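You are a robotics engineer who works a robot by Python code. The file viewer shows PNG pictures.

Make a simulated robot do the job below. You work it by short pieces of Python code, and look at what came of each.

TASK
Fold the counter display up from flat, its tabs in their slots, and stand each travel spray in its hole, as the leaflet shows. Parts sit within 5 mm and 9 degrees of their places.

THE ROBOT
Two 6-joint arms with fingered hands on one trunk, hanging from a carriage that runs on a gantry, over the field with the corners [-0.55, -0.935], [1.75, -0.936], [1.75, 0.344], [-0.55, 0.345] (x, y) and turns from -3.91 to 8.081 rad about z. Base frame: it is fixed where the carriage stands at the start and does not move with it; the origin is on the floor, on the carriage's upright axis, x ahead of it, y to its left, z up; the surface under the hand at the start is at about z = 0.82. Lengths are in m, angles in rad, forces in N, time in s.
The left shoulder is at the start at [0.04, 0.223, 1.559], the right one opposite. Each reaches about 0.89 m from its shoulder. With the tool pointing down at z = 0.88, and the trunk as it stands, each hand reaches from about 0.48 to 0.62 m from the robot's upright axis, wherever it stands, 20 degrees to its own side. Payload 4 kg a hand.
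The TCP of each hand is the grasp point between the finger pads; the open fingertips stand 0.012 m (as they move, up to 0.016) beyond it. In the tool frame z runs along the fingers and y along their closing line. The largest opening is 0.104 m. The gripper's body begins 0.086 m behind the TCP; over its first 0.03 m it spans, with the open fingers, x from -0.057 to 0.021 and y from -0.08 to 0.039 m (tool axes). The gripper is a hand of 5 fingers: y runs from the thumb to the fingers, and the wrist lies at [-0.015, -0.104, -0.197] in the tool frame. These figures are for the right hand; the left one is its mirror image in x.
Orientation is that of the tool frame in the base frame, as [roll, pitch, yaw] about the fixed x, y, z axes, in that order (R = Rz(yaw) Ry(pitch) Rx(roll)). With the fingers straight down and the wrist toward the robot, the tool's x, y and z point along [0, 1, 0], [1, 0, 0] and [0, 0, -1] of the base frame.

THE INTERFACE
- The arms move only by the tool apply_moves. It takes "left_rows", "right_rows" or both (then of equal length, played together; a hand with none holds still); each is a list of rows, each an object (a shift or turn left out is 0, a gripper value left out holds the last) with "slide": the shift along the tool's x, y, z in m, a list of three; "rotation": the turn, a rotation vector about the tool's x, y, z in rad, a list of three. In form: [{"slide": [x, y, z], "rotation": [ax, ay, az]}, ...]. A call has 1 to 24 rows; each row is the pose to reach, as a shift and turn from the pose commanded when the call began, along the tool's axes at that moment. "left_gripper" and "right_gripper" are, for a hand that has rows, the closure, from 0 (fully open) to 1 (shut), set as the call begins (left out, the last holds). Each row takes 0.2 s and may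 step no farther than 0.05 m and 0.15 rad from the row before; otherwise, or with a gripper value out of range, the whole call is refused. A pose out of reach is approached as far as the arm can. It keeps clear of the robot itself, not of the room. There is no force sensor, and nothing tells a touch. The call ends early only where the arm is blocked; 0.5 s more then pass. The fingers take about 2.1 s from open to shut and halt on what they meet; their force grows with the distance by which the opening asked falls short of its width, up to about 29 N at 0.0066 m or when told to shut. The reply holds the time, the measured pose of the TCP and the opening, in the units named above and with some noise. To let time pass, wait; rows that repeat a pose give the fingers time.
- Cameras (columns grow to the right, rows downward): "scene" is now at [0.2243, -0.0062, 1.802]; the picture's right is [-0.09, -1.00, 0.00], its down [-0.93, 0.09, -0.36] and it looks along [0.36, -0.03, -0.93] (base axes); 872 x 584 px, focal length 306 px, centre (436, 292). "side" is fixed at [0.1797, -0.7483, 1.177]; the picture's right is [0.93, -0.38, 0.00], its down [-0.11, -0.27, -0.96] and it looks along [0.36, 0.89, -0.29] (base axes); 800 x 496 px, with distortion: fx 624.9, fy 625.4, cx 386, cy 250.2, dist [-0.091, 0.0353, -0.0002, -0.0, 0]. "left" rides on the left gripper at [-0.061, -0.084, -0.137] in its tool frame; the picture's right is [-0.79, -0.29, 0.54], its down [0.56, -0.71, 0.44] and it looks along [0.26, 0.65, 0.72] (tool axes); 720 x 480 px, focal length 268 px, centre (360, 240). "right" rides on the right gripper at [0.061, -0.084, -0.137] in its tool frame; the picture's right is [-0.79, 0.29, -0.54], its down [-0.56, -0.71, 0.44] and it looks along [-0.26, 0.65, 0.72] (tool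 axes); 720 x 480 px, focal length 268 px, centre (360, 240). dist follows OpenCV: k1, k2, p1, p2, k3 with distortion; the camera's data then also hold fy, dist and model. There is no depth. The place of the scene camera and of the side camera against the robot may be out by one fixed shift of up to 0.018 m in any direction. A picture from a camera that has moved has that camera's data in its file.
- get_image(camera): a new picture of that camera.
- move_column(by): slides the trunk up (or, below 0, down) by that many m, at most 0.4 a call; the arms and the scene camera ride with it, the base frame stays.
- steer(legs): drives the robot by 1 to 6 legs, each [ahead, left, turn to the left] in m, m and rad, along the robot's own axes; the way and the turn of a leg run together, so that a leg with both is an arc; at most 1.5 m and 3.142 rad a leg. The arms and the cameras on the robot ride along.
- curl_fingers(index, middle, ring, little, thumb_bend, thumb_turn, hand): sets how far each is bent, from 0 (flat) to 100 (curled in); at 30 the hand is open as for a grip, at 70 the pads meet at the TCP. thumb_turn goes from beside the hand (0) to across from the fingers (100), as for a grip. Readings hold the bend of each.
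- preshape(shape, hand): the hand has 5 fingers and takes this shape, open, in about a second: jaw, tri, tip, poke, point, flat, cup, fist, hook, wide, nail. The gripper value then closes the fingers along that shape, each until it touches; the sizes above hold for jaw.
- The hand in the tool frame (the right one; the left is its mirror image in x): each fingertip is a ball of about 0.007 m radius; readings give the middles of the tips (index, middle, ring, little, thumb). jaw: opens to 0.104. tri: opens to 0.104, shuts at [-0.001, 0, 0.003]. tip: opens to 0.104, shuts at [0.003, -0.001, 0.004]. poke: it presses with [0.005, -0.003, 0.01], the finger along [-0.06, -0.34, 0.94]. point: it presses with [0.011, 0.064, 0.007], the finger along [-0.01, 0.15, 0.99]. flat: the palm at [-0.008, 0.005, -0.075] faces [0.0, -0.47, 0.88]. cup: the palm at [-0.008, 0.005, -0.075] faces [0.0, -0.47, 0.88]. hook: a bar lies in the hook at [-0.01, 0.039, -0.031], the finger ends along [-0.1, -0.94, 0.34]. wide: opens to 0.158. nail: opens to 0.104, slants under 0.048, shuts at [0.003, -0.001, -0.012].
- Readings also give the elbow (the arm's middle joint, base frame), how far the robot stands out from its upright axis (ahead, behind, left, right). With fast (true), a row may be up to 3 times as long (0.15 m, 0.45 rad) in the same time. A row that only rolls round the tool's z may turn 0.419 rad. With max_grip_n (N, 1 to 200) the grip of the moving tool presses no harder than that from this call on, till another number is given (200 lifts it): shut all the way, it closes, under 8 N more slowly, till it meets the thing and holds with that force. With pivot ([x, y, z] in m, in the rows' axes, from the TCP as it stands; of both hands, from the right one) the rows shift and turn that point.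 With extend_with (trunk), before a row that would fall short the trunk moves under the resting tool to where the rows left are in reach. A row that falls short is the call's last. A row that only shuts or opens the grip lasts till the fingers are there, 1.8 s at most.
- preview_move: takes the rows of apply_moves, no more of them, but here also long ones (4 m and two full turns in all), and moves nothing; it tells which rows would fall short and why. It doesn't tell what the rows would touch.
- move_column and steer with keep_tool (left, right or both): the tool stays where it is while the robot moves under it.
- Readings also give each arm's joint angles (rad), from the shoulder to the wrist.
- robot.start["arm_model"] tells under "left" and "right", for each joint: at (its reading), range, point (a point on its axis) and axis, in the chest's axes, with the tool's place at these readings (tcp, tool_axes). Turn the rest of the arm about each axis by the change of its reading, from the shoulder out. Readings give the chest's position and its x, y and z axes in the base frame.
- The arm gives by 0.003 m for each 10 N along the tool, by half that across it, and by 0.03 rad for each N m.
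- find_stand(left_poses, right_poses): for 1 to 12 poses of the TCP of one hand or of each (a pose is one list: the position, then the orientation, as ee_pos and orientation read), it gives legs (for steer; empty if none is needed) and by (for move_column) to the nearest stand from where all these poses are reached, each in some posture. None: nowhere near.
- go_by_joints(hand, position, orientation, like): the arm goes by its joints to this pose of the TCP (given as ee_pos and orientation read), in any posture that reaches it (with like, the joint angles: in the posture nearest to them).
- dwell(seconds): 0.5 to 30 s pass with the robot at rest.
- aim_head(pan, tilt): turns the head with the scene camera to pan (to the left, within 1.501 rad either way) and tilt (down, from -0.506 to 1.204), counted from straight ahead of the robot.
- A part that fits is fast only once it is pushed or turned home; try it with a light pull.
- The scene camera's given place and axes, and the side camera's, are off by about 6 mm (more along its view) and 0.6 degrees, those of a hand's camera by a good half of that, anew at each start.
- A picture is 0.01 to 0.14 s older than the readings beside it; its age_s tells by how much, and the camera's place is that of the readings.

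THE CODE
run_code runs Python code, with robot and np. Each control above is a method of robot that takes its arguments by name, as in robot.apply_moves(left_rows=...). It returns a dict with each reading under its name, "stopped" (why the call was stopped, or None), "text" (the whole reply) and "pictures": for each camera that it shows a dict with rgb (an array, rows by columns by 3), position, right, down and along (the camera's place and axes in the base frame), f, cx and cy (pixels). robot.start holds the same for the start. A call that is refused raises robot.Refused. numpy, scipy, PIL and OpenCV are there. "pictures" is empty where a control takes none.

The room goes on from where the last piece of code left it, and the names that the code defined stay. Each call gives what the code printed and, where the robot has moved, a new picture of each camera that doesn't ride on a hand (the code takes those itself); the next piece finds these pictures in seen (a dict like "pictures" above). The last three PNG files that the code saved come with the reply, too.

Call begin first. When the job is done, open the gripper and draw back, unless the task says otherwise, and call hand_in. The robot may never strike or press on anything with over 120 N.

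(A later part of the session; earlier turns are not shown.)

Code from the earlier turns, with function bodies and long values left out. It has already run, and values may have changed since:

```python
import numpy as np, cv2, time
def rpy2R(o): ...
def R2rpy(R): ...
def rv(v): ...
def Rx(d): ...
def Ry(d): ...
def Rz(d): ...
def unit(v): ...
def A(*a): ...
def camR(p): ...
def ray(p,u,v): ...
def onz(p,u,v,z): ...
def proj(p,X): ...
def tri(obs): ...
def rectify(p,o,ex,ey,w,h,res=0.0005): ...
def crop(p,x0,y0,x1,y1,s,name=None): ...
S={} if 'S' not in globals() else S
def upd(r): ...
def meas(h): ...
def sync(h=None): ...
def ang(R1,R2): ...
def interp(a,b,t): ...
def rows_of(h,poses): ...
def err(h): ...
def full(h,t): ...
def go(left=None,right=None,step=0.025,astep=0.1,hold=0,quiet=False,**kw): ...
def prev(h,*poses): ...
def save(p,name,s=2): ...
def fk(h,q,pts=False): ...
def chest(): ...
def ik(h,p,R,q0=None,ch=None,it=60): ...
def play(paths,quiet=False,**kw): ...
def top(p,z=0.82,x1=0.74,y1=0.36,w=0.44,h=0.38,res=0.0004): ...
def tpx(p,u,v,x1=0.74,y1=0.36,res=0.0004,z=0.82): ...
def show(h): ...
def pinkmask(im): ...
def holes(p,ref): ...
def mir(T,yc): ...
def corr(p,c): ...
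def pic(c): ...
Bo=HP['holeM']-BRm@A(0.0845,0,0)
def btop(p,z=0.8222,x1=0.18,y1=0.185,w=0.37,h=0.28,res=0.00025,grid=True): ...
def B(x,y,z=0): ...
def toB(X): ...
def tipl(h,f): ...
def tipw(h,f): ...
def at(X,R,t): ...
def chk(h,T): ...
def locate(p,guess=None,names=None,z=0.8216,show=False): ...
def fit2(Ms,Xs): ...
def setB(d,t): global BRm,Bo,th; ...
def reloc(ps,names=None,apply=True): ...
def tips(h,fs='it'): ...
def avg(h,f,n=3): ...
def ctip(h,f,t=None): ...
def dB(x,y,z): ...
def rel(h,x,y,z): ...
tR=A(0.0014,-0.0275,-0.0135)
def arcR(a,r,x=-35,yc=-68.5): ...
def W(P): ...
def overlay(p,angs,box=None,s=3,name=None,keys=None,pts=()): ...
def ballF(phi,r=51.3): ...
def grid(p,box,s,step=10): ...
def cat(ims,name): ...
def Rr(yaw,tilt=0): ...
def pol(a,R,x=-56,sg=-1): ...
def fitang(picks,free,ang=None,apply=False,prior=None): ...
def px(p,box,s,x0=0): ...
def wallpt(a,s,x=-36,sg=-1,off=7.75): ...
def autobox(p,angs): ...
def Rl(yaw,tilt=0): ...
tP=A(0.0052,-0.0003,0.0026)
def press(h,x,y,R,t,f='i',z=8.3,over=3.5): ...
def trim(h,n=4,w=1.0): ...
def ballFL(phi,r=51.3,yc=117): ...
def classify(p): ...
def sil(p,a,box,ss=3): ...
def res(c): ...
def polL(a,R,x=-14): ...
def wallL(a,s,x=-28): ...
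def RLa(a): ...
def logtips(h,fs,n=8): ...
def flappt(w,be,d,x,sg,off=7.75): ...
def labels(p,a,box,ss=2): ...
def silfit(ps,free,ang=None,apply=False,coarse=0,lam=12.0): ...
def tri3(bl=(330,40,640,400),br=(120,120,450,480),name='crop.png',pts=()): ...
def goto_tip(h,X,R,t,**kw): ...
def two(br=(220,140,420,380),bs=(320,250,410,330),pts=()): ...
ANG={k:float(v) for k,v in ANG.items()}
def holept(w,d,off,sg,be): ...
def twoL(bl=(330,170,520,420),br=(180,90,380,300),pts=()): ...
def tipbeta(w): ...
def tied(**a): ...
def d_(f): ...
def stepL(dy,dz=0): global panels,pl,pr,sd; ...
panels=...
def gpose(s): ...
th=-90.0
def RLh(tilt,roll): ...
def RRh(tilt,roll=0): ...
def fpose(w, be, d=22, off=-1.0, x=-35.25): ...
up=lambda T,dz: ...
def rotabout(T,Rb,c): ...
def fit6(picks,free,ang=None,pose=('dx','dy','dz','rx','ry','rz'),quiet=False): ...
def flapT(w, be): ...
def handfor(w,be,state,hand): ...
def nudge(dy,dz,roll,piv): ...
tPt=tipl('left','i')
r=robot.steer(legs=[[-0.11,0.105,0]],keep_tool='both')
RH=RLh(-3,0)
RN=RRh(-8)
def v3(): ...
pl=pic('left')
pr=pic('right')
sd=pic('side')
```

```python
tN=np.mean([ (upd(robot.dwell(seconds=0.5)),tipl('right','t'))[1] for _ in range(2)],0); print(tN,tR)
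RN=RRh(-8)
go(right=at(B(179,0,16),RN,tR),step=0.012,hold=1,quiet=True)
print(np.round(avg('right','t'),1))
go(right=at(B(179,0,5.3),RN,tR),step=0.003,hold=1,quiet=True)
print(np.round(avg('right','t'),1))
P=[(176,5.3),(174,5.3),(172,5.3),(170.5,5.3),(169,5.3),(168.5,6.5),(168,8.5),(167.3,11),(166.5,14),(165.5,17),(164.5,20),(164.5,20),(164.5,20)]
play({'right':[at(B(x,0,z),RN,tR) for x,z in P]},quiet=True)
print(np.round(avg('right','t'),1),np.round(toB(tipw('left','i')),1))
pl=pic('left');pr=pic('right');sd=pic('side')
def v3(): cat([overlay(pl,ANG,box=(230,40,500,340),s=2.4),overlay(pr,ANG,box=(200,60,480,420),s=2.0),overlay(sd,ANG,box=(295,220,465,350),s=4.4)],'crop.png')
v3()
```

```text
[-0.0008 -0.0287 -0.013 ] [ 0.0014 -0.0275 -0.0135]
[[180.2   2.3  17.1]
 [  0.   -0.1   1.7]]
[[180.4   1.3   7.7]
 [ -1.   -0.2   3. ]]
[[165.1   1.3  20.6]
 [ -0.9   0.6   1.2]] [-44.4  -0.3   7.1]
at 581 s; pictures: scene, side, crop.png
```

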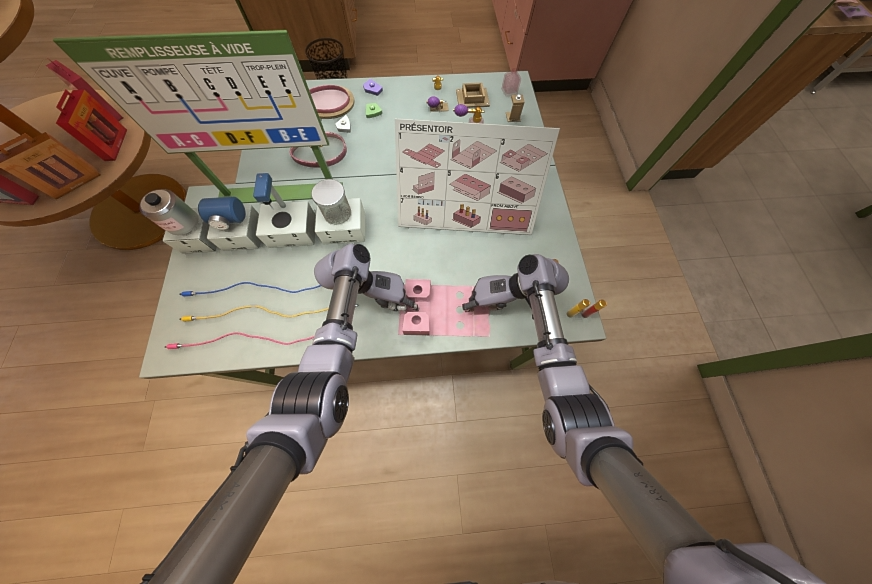

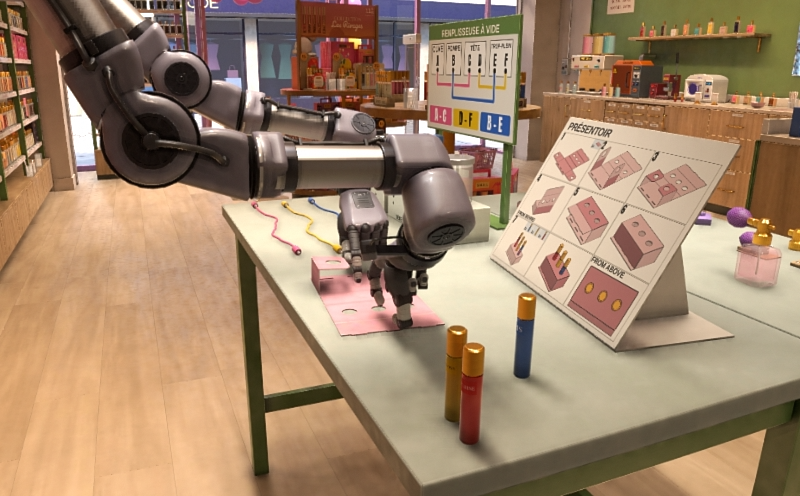

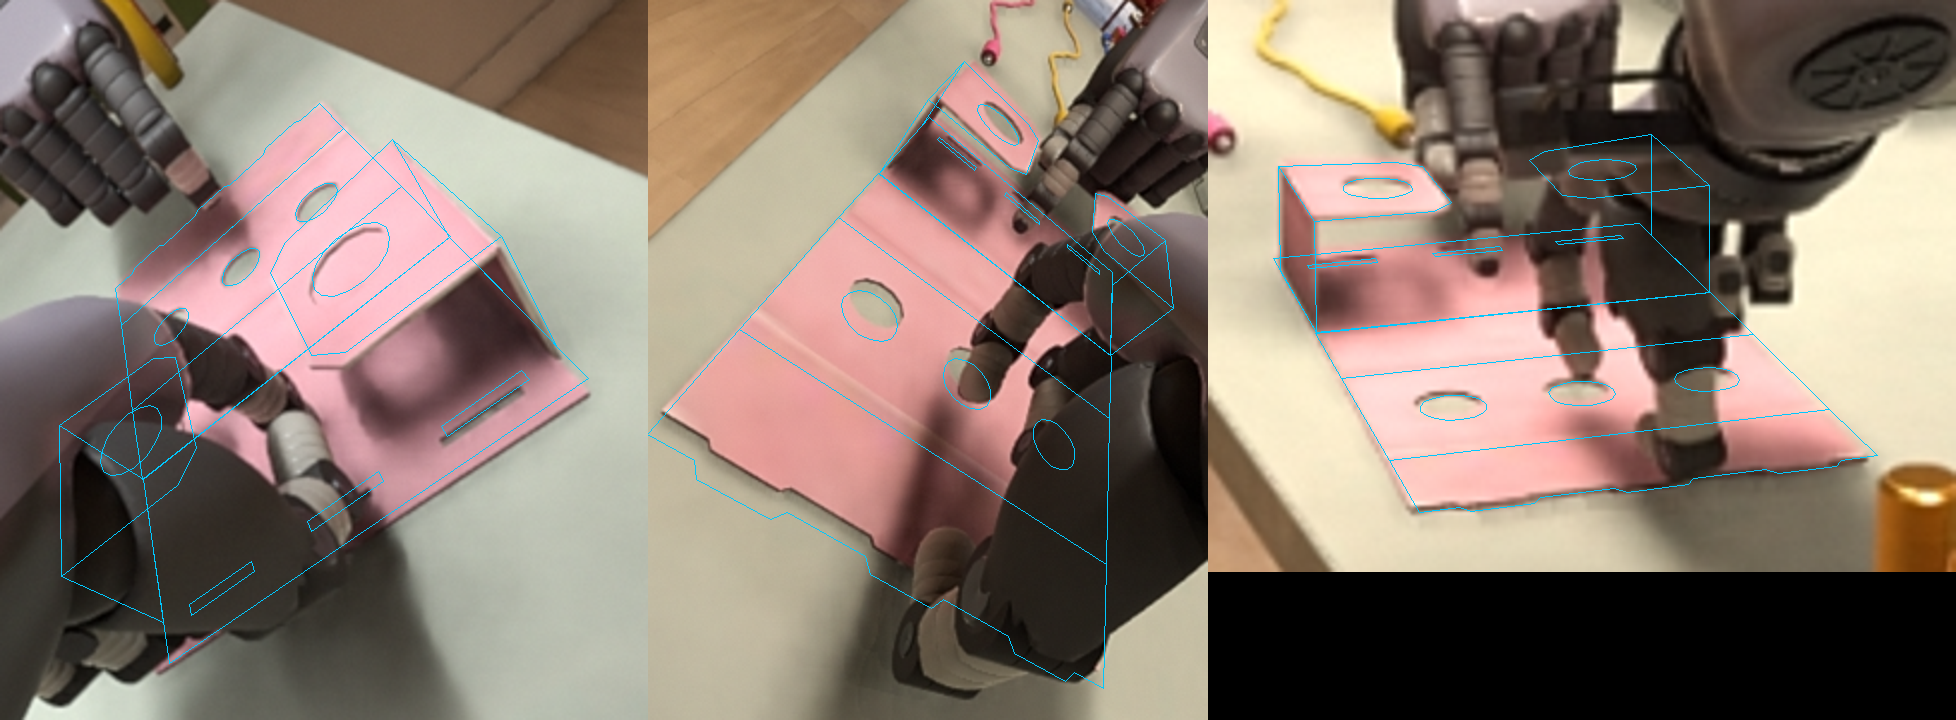

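```python
go(right=at(B(185,0,70),RN,tR),left=at(B(-50,-3,20),RH,tPt),step=0.01,quiet=True)
go(left=at(B(-55,-3,80),RH,tPt),quiet=True)
r=robot.steer(legs=[[0.02,-0.065,0]],keep_tool='both'); upd(r); sync(); print(r['stopped'],chest()[0])
RH=RLh(18,0)
print(prev('left',at(B(-52,-3,80),RH,tPt),at(B(-52,-3,4),RH,tPt)))
go(left=at(B(-52,-3,70),RH,tPt),quiet=True,hold=1,max_grip_n=200)
pl=pic('left');pr=pic('right');sd=pic('side')
r_=silfit([pl,pr],['dx','dy','dth'],apply=True,coarse=1); print(Bo,th)
show('left')
def v3(): cat([overlay(pl,ANG,box=(200,100,520,420),s=2.2),overlay(pr,ANG,box=(200,60,480,420),s=2.0),overlay(sd,ANG,box=(295,190,465,350),s=4.2)],'crop.png')
v3()
```

```text
None [0.024  0.0994 1.4134]
every row is in reach
left fingertips at the last pose, as now bent (base frame): [[0.505, 0.178, 0.826], [0.53, 0.225, 0.902], [0.546, 0.224, 0.909], [0.562, 0.223, 0.913], [0.501, 0.201, 0.862]]
['left', 'right'] {'dx': -4.0, 'dy': -0.5, 'dth': -1.4}
[0.5043 0.1349 0.8216] -96.29999999999998
left point [29.0, 100.0, 100.0, 100.0, 98.0, 88.0] 0.0962 [[-11.0, 62.7, -0.1], [10.4, -6.5, -56.2], [26.1, -10.3, -62.4], [42.1, -10.0, -66.8], [-17.0, 30.3, -26.9]]
at 587 s; pictures: scene, side, crop.png
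```

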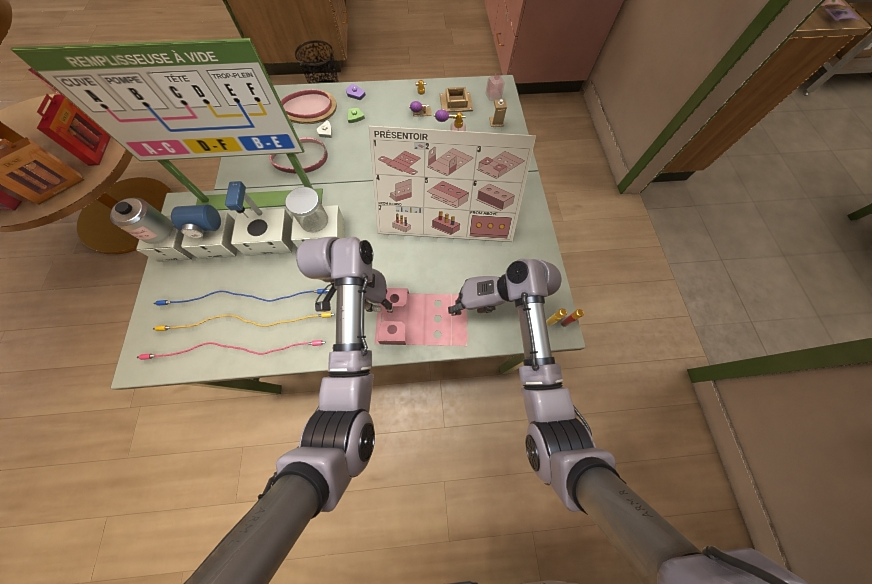

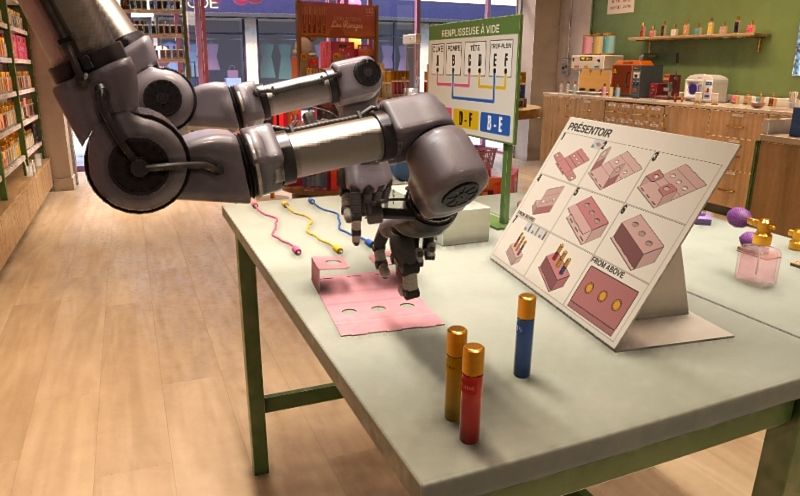

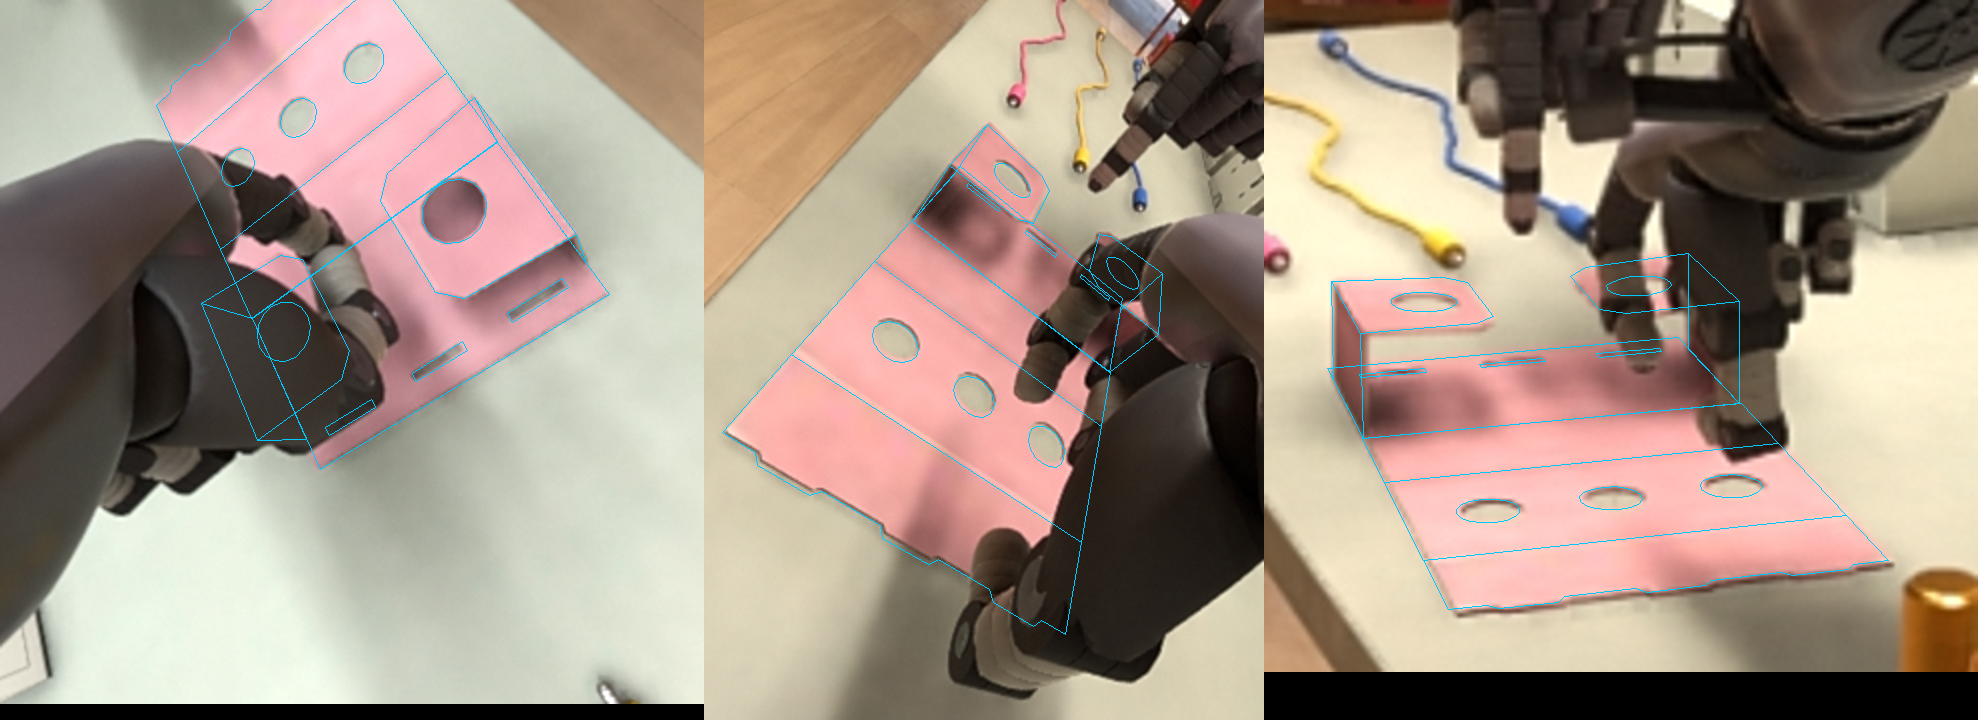

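```python
tPt=A(-0.011,0.0627,-0.0001); RH=RLh(15,0); RN=RRh(-8)
go(left=at(B(-48,-3,45),RH,tPt),quiet=True)
go(left=at(B(-48,-3,20),RH,tPt),step=0.008,hold=1,quiet=True)
pr=pic('right');sd0=pic('side')
for z in (12,8,6,4.5):
    go(left=at(B(-48,-3,z),RH,tPt),step=0.003,hold=1,quiet=True)
    print(z,np.round(avg('left','i'),1).tolist(),np.round(tipl('left','i')*1000,1),S['left_bend'][0])
pl=pic('left');pr=pic('right');sd=pic('side')
r_=silfit([pl,pr],['dx','dy','dth'],apply=True)
v3()
```

```text
12 [[-46.7, -3.5, 14.1], [-0.8, -1.2, 2.0]] [-11.   62.7  -0.1] 29.0
8 [[-47.8, -2.3, 9.3], [0.5, -0.2, 1.2]] [-11.   62.7  -0.1] 29.0
6 [[-47.4, -3.2, 7.6], [-0.4, -0.5, 1.4]] [-11.   62.7  -0.1] 29.0
4.5 [[-47.6, -3.2, 7.5], [-0.2, -0.3, 2.5]] [-11.   62.7  -0.1] 29.0
['left', 'right'] {'dx': 0.0, 'dy': 0.0, 'dth': 0.0}
at 592 s; pictures: scene, side, crop.png
```

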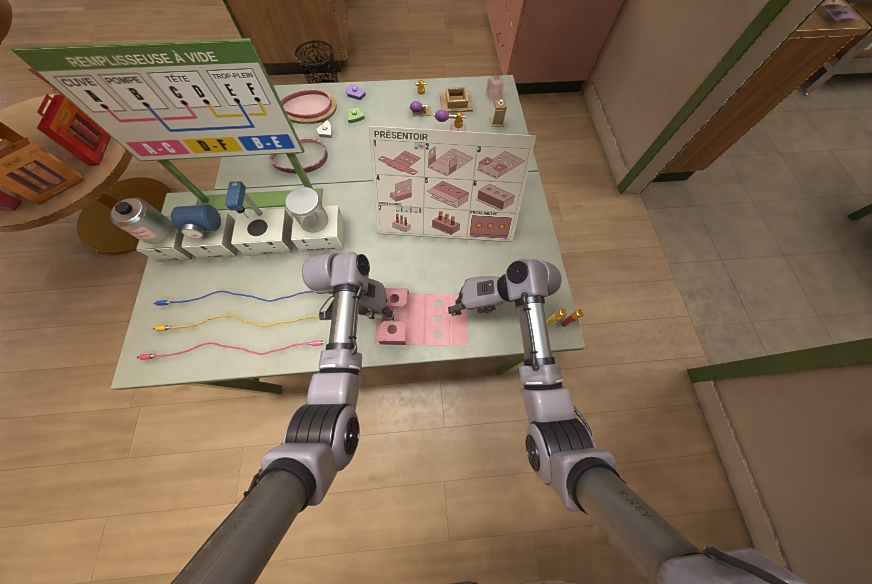

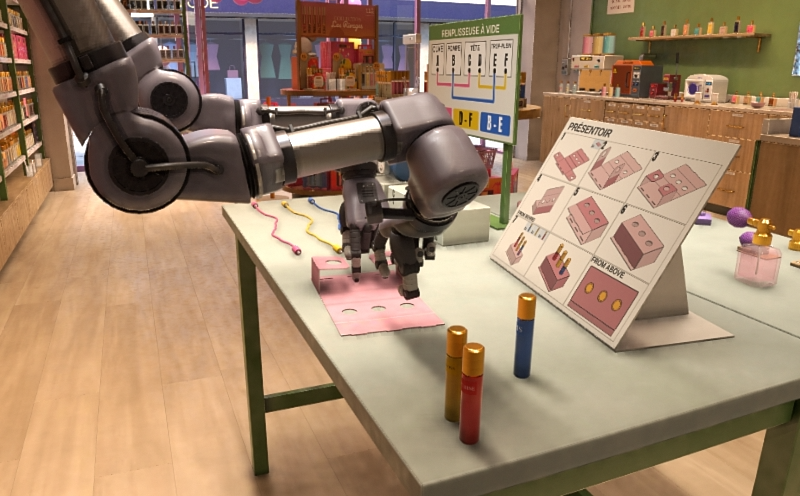

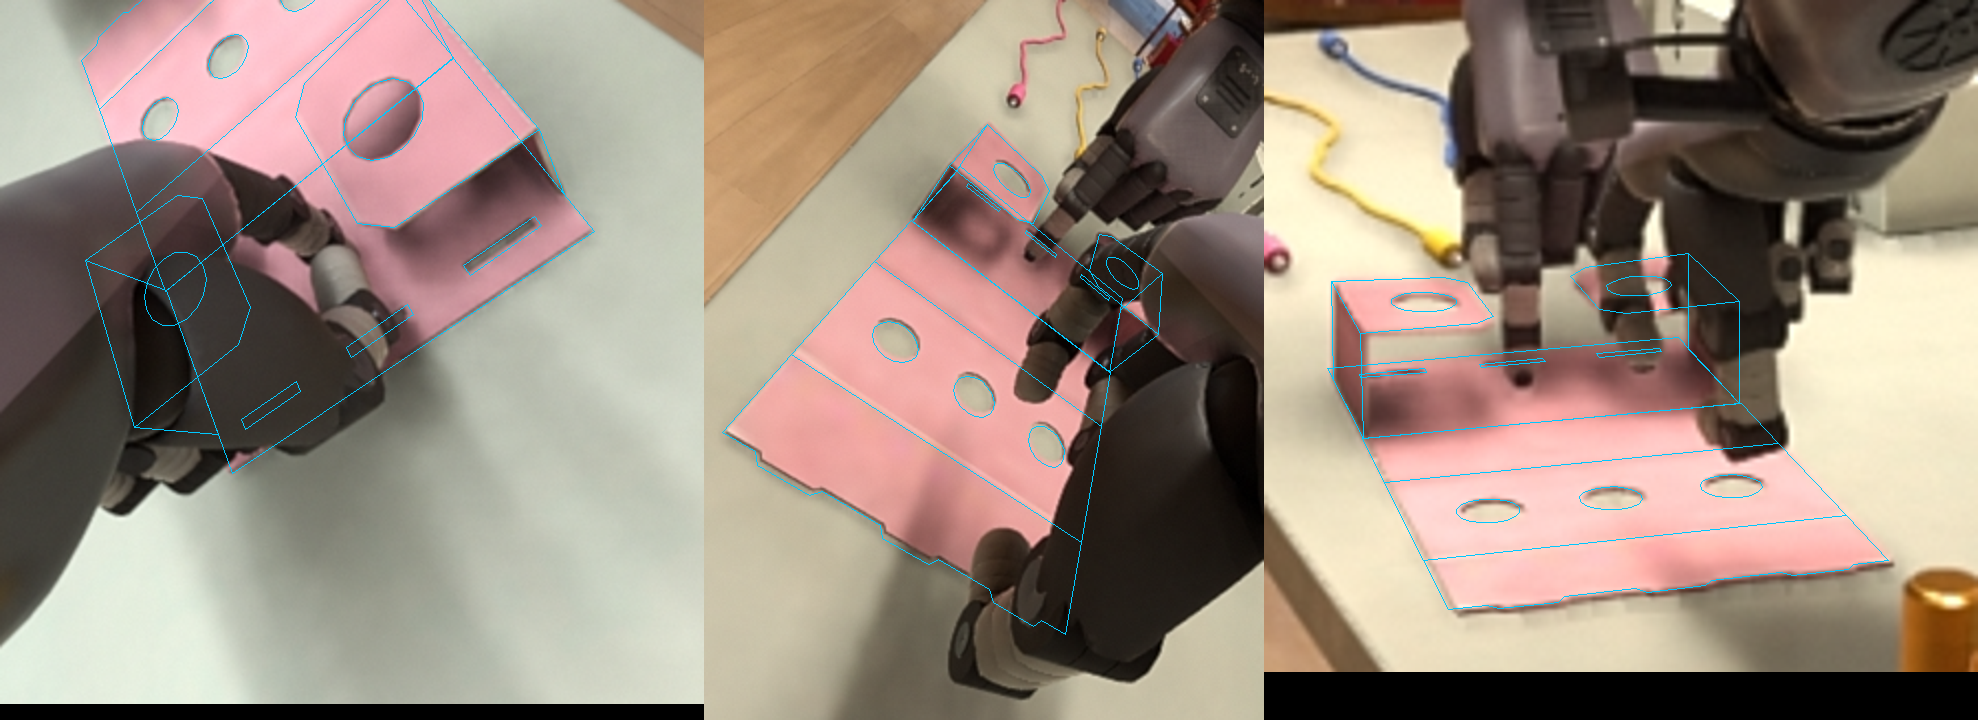

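```python
go(left=at(B(-48,-3,2.5),RH,tPt),right=at(B(179,0,16),RN,tR),step=0.012,hold=1,quiet=True)
print(np.round(avg('left','i'),1).tolist())
go(right=at(B(179,0,5.0),RN,tR),step=0.003,hold=1,quiet=True)
print(np.round(avg('right','t'),1).tolist())
P=[(176,5),(174,5),(172,5),(170.5,5),(169,5),(168,5),(168,5)]
play({'right':[at(B(x,0,z),RN,tR) for x,z in P]},quiet=True)
print(np.round(avg('right','t'),1).tolist(),np.round(toB(tipw('left','i')),1))
p0=pic('right')
P=[(167.5,6.5),(167,8.5),(166.3,11),(165.5,14),(164.5,17),(163.5,20),(163.5,20),(163.5,20)]
play({'right':[at(B(x,0,z),RN,tR) for x,z in P]},quiet=True)
print(np.round(avg('right','t'),1).tolist(),np.round(toB(tipw('left','i')),1))
pl=pic('left');pr=pic('right');sd=pic('side')
cat([overlay(p0,ANG,box=(200,160,420,420),s=2.6),overlay(pr,ANG,box=(200,160,420,420),s=2.6),overlay(sd,ANG,box=(295,220,465,350),s=4.4)],'crop.png')
```

```text
[[-47.2, -3.7, 7.6], [-0.0, -0.2, 3.3]]
[[179.5, 1.1, 7.5], [0.6, -0.2, 2.4]]
[[170.2, 3.1, 6.7], [2.4, -0.8, 2.9]] [-46.3  -2.9   7.1]
[[169.2, 2.8, 19.9], [1.5, -3.4, 0.5]] [-50.1  -2.6   7.3]
at 599 s; pictures: scene, side, crop.png
```

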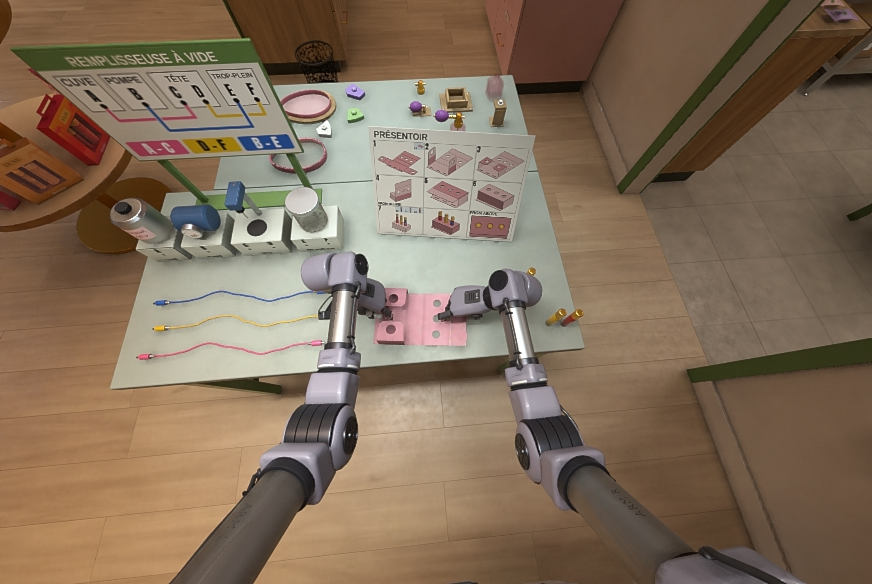

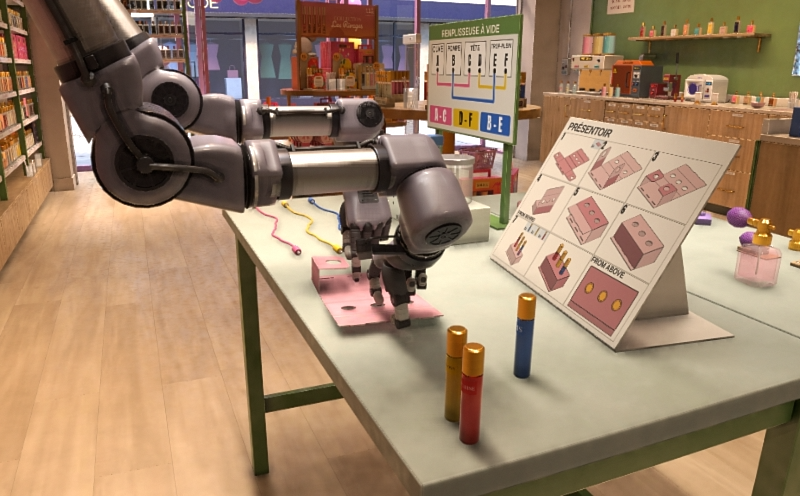

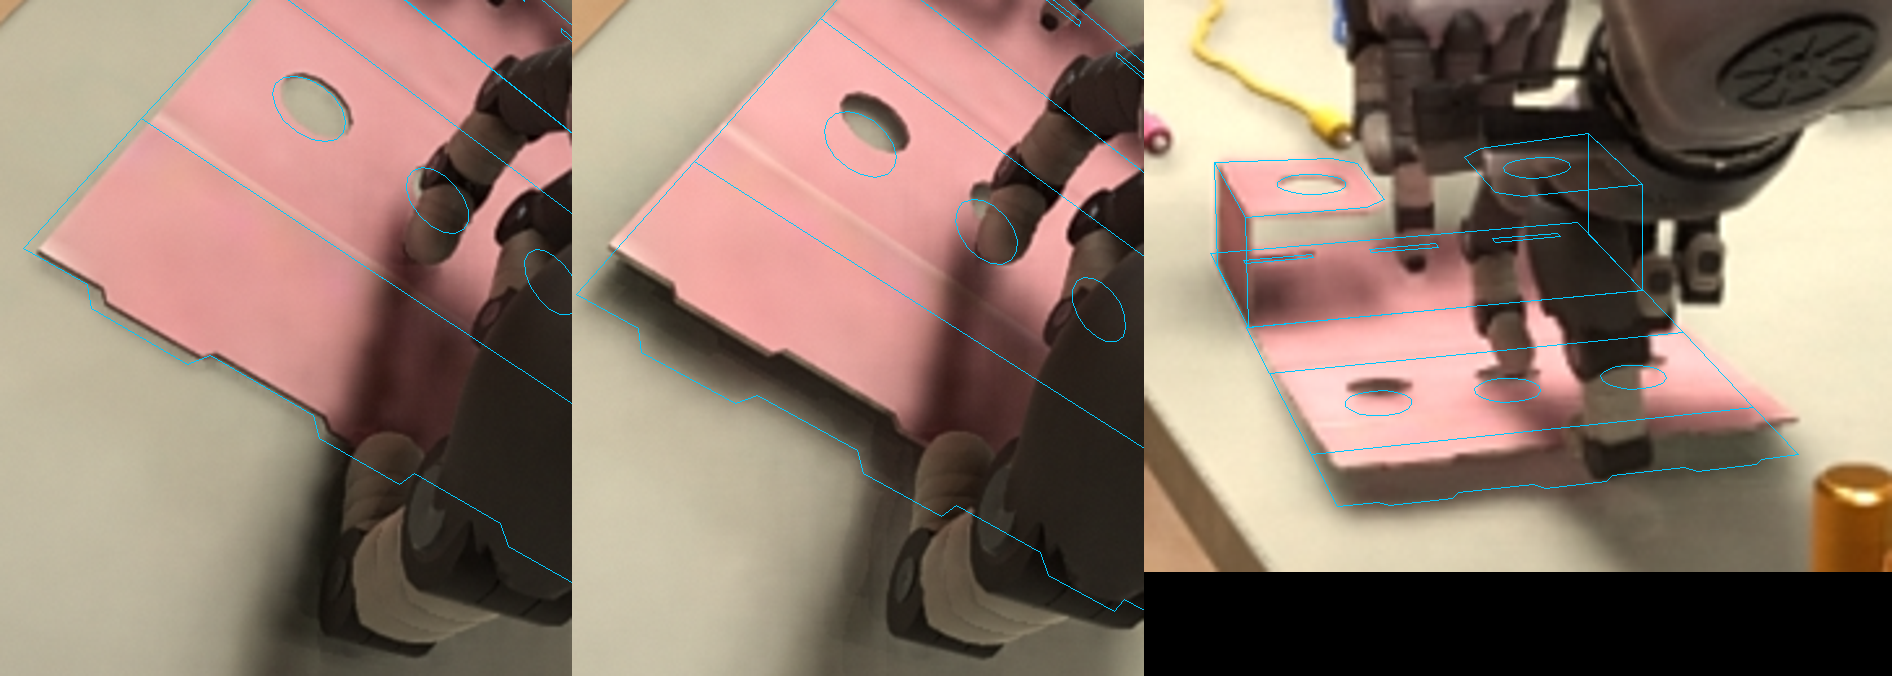

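```python
def arcN(phi,r,tilt,y=0): return at(B(r*np.cos(np.radians(phi)),y,r*np.sin(np.radians(phi))),RRh(tilt),tR)
P=[(8.5,164.7,-10),(10,164.7,-13),(12,164.8,-16),(14,165,-19),(16,165,-22),(18,165,-25),(20,165,-27),(22,164.8,-29),(24,164.5,-30),(24,164.5,-30),(24,164.5,-30)]
print(prev('right',*[arcN(*p) for p in P[::3]],arcN(40,160,-35),arcN(60,155,-35),arcN(75,150,-35)))
play({'right':[arcN(*p) for p in P]},quiet=True)
a=avg('right','t'); print(np.round(a,1).tolist(),np.hypot(a[0][0],a[0][2]),np.round(toB(tipw('left','i')),1))
pl=pic('left');pr=pic('right');sd=pic('side'); sc=pic('scene')
ANG.update(b=15,t=10,f=3)
def v3(): cat([overlay(pl,ANG,box=(200,0,520,330),s=2.0),overlay(pr,ANG,box=(170,120,480,480),s=2.0),overlay(sd,ANG,box=(295,170,465,350),s=4.0)],'crop.png')
v3()
```

```text
every row is in reach
right fingertips at the last pose, as now bent (base frame): [[0.498, 0.143, 0.997], [0.511, 0.096, 1.008], [0.527, 0.087, 1.013], [0.542, 0.08, 1.017], [0.501, 0.096, 0.966]]
[[148.5, -0.5, 67.0], [-0.4, 1.9, 0.8]] 162.93731804102447 [-47.9  -3.5   7.4]
at 601 s; pictures: scene, side, crop.png
```

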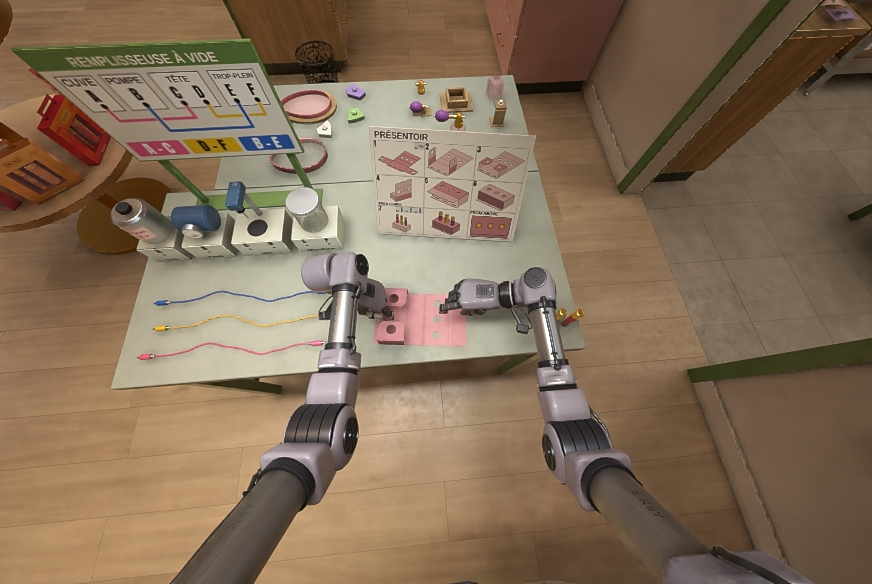

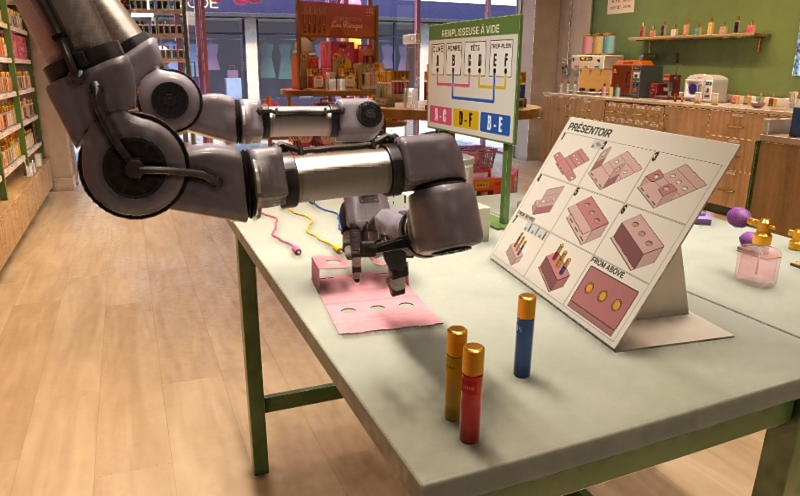

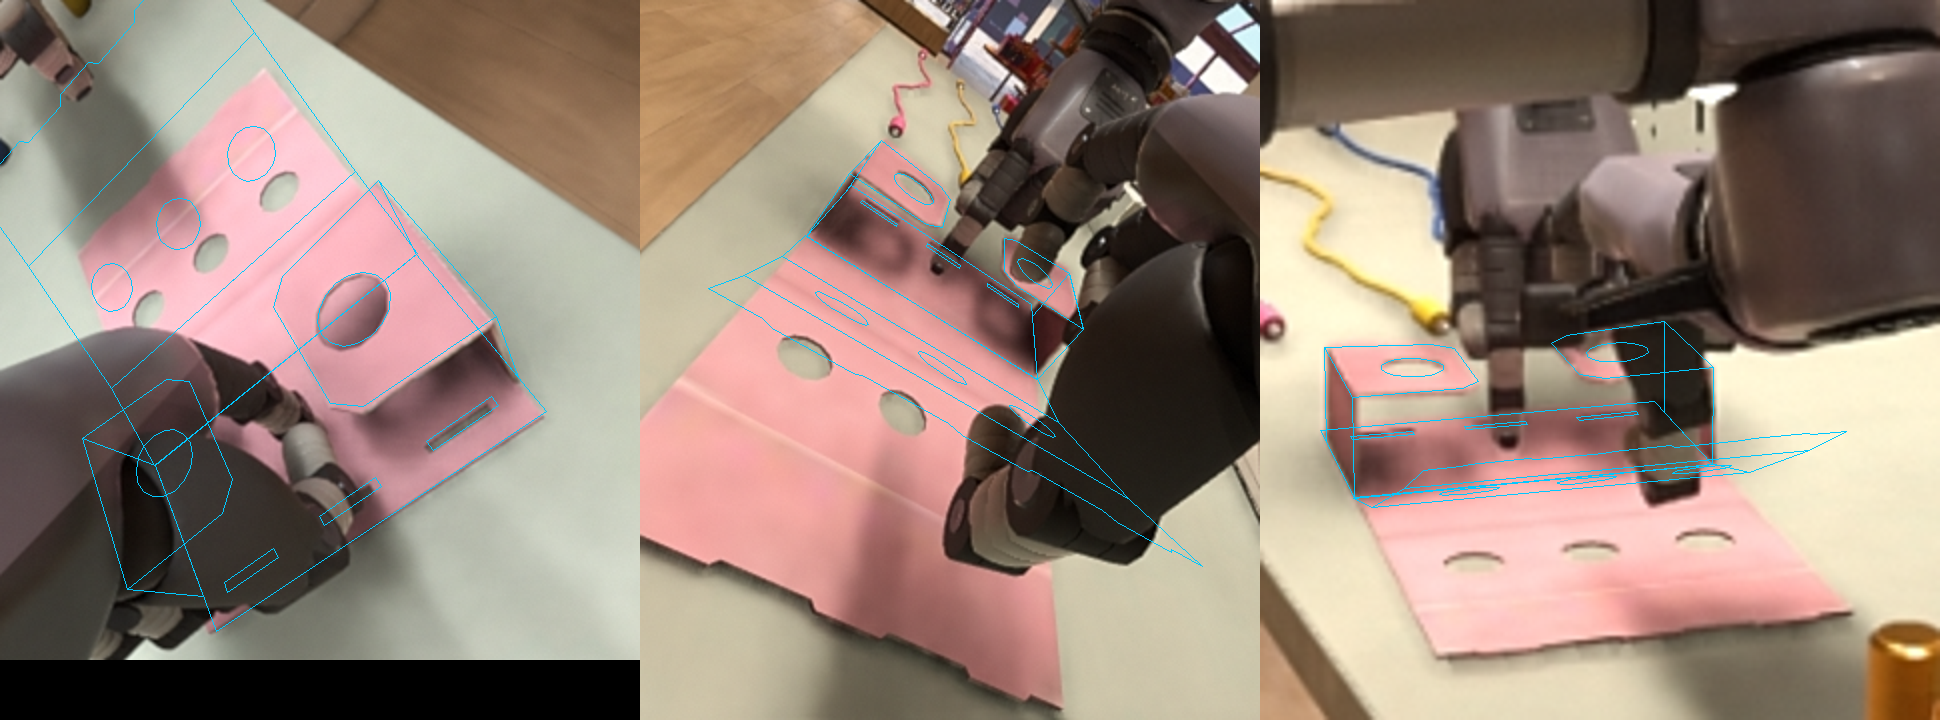

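```python
ANG.update(b=0,t=0,f=0)
go(right=at(B(182,0,45),RRh(-15),tR),quiet=True)
go(right=at(B(181,0,18),RRh(-8),tR),step=0.012,hold=1,quiet=True)
pl=pic('left');pr=pic('right');sd=pic('side')
r_=silfit([pl,pr,sd],['dx','dy','dth','b'],apply=True)
print(np.round(avg('right','t'),1).tolist(),np.round(avg('left','i'),1).tolist())
cat([overlay(pr,ANG,box=(200,160,420,420),s=3),overlay(sd,ANG,box=(320,290,460,350),s=9)],'crop.png')
```

```text
['left', 'right', 'side'] {'dx': -1.2, 'dy': 1.2, 'dth': -0.3, 'b': 1.0}
[[181.3, -0.9, 18.9], [-0.7, 1.4, 1.5]] [[-46.3, -5.0, 7.5], [0.1, -0.1, 3.7]]
at 604 s; pictures: scene, side, crop.png
```

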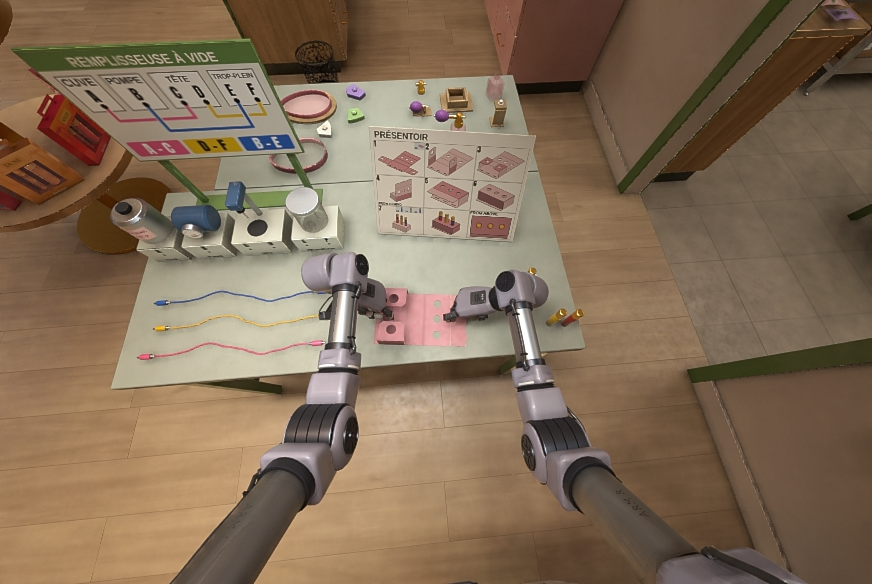

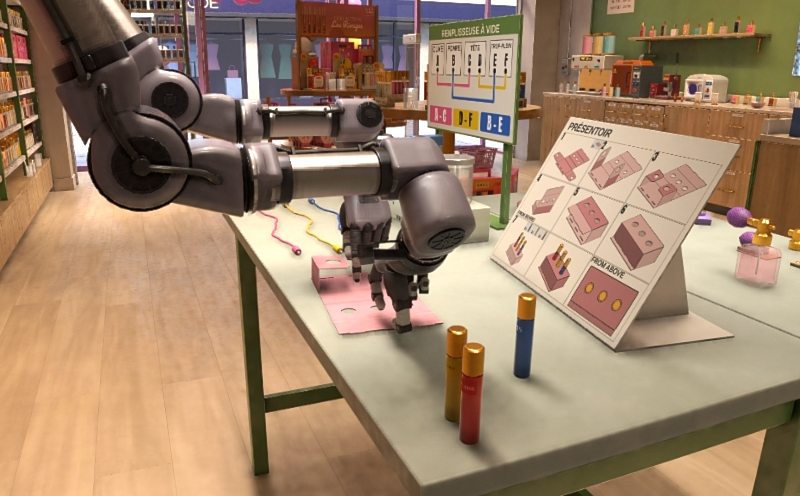

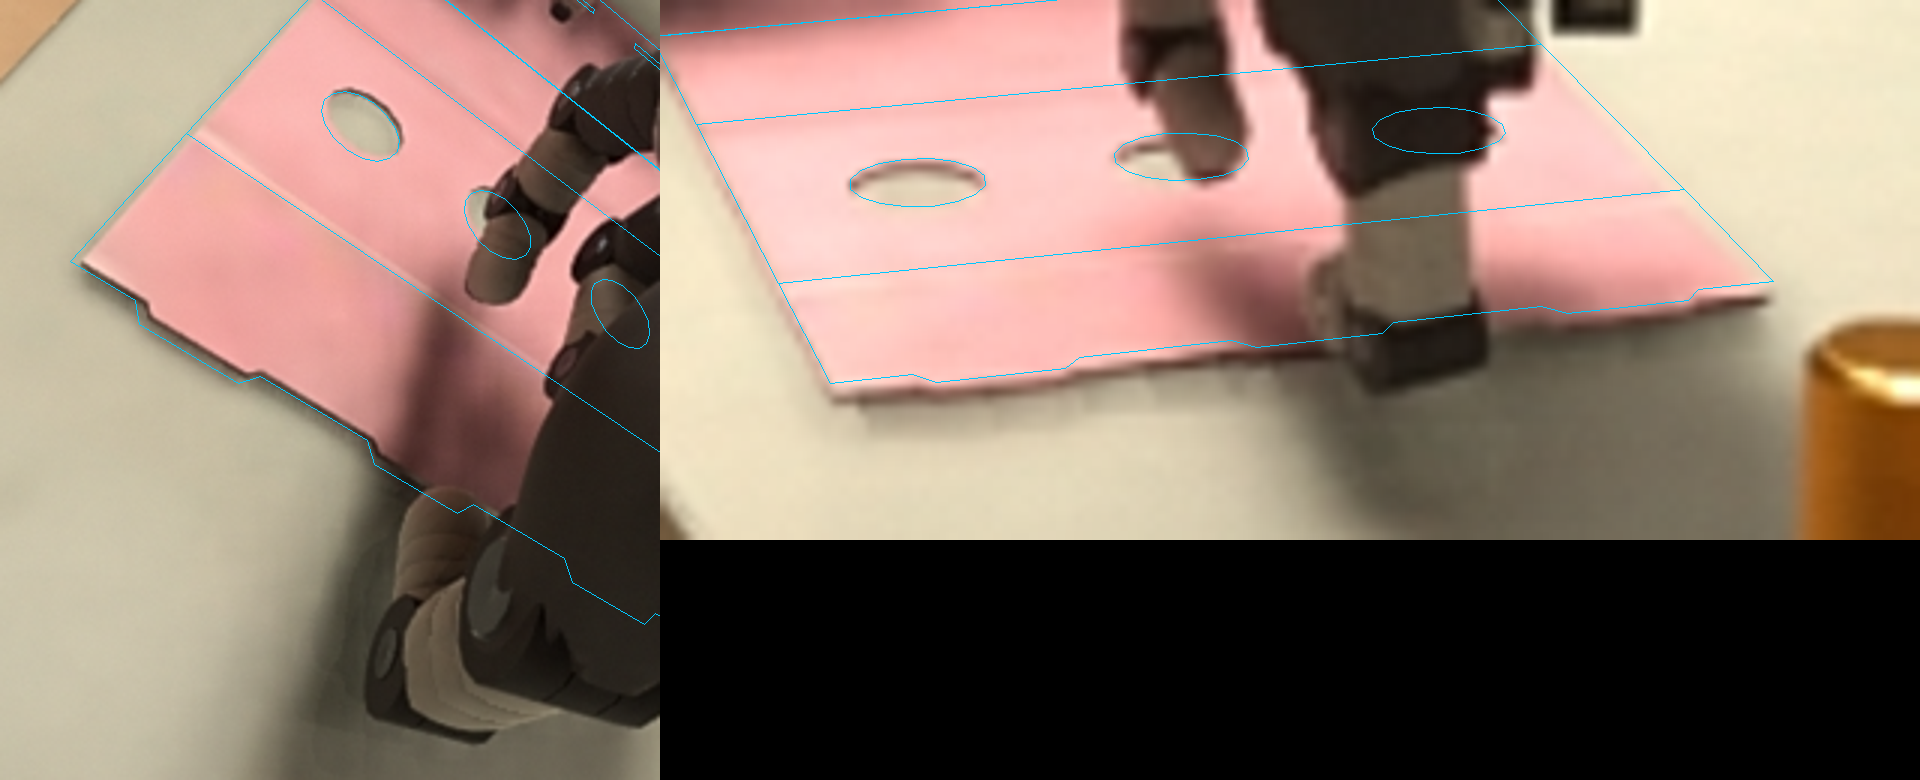

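```python
go(right=at(B(180,0,5.2),RRh(-10),tR),step=0.004,hold=1,quiet=True)
print(np.round(avg('right','t',n=1),1).tolist())
P=[(176,5.2,-10),(172.5,5.2,-10),(170,5.2,-10),(169.3,5.4,-10),(168.5,8,-11),(167,14,-14),(165.3,22,-18),(162.7,32,-22),(159,43,-26),(154,55,-30),(148,67,-33),(141,79,-35),(133,91,-35),(124,102,-35),(114,112,-35),(114,112,-35)]
play({'right':[at(B(x,0,z),RRh(t_),tR) for x,z,t_ in P]},quiet=True)
pr=pic('right');sd=pic('side');pl=pic('left')
print(np.round(toB(tipw('right','t')),1),np.round(toB(tipw('left','i')),1))
ANG.update(b=30,t=20,f=8)
def v3(): cat([overlay(pl,ANG,box=(150,0,520,330),s=1.8),overlay(pr,ANG,box=(170,120,480,480),s=2.0),overlay(sd,ANG,box=(295,170,465,350),s=4.0)],'crop.png')
v3()
```

```text
[[179.6, 1.7, 6.9], [1.4, 0.6, 2.3]]
[114.7   0.9 112.6] [-44.7  -4.8   6.9]
at 609 s; pictures: scene, side, crop.png
```

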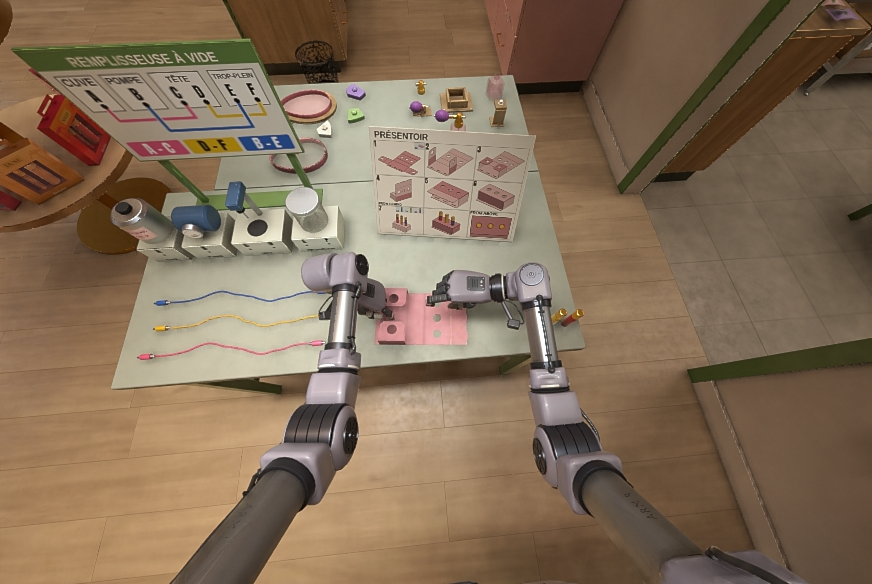

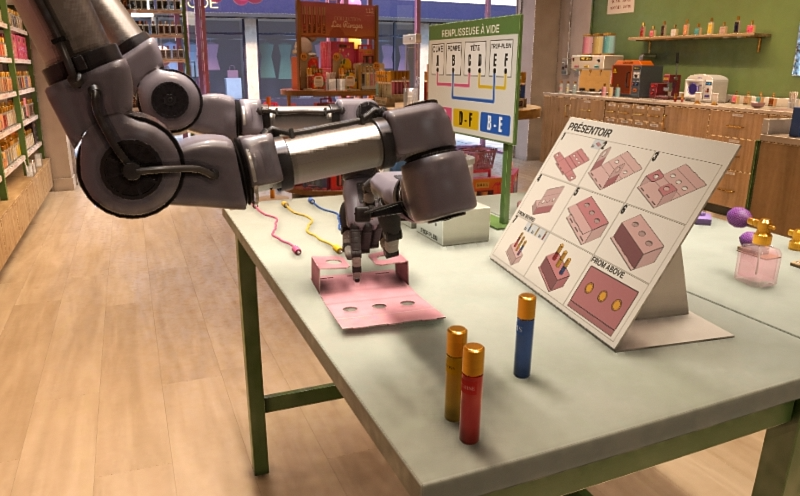

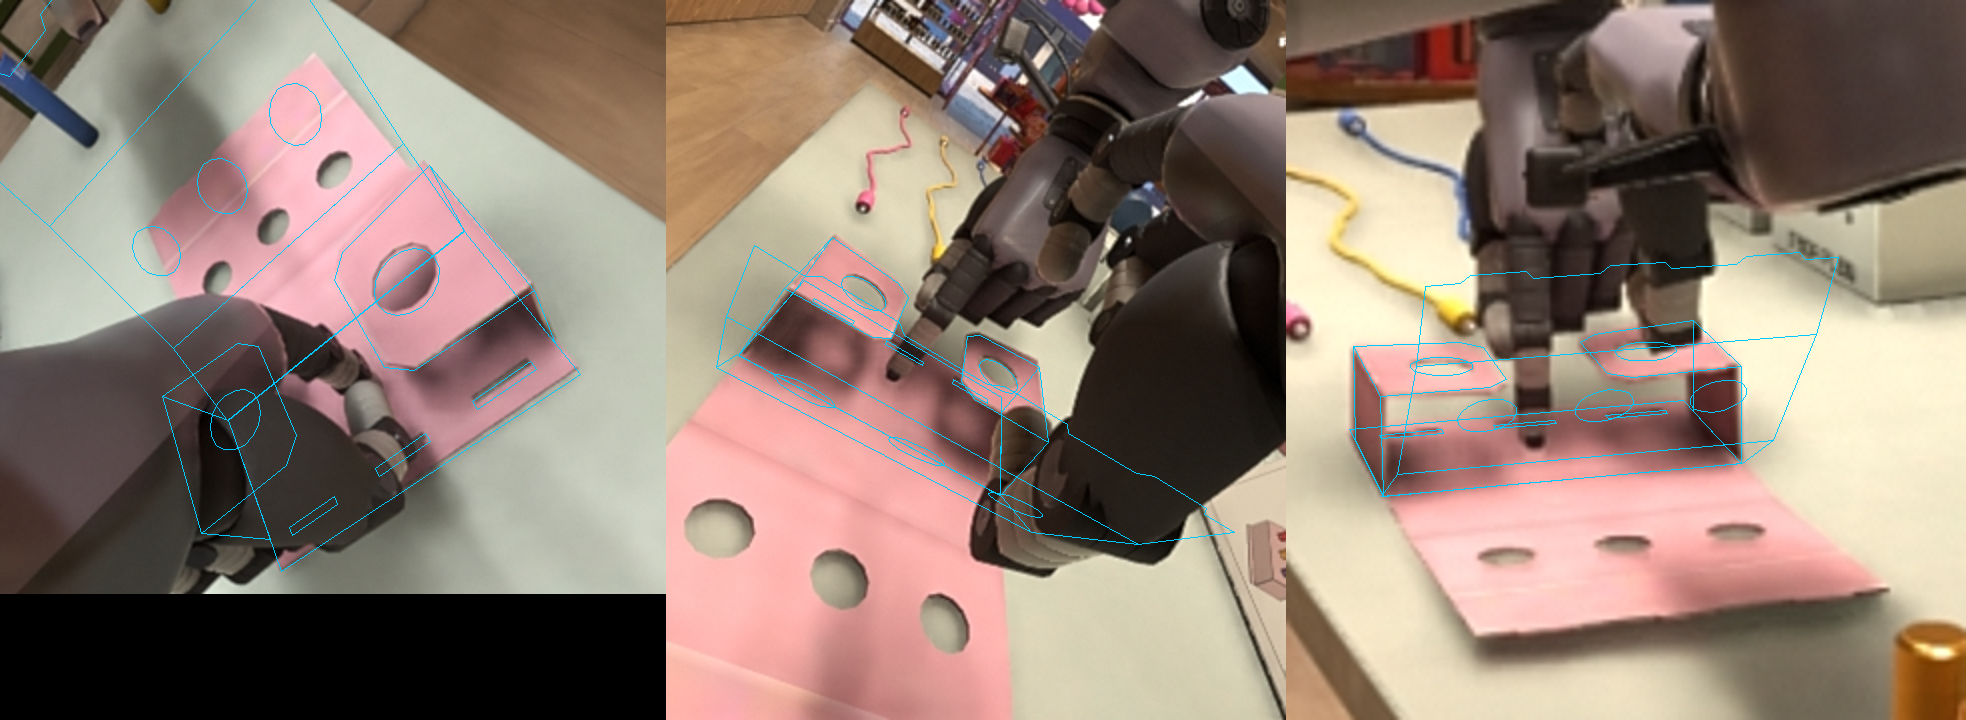

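```python
ANG.update(b=3,t=0,f=0)
go(right=at(B(186,0,70),RRh(-15),tR),quiet=True)
go(right=at(B(184,0,25),RRh(-11),tR),step=0.012,hold=1,quiet=True)
pl=pic('left');pr=pic('right');sd=pic('side')
r_=silfit([pl,pr,sd],['dx','dy','dth','b'],apply=True)
print(np.round(np.array(panels(**ANG)['front'])[7],1))
print(np.round(avg('right','t'),1).tolist(),np.round(avg('left','i'),1).tolist())
cat([overlay(pr,ANG,box=(200,160,420,420),s=3),overlay(sd,ANG,box=(320,290,460,350),s=9)],'crop.png')
```

```text
['left', 'right', 'side'] {'dx': 0.5, 'dy': 0.0, 'dth': 1.2, 'b': 3.0}
[168.1  10.    9.5]
[[182.1, -2.0, 28.2], [1.7, 1.6, 3.9]] [[-44.8, -1.8, 5.9], [1.8, -1.8, 2.7]]
at 613 s; pictures: scene, side, crop.png
```

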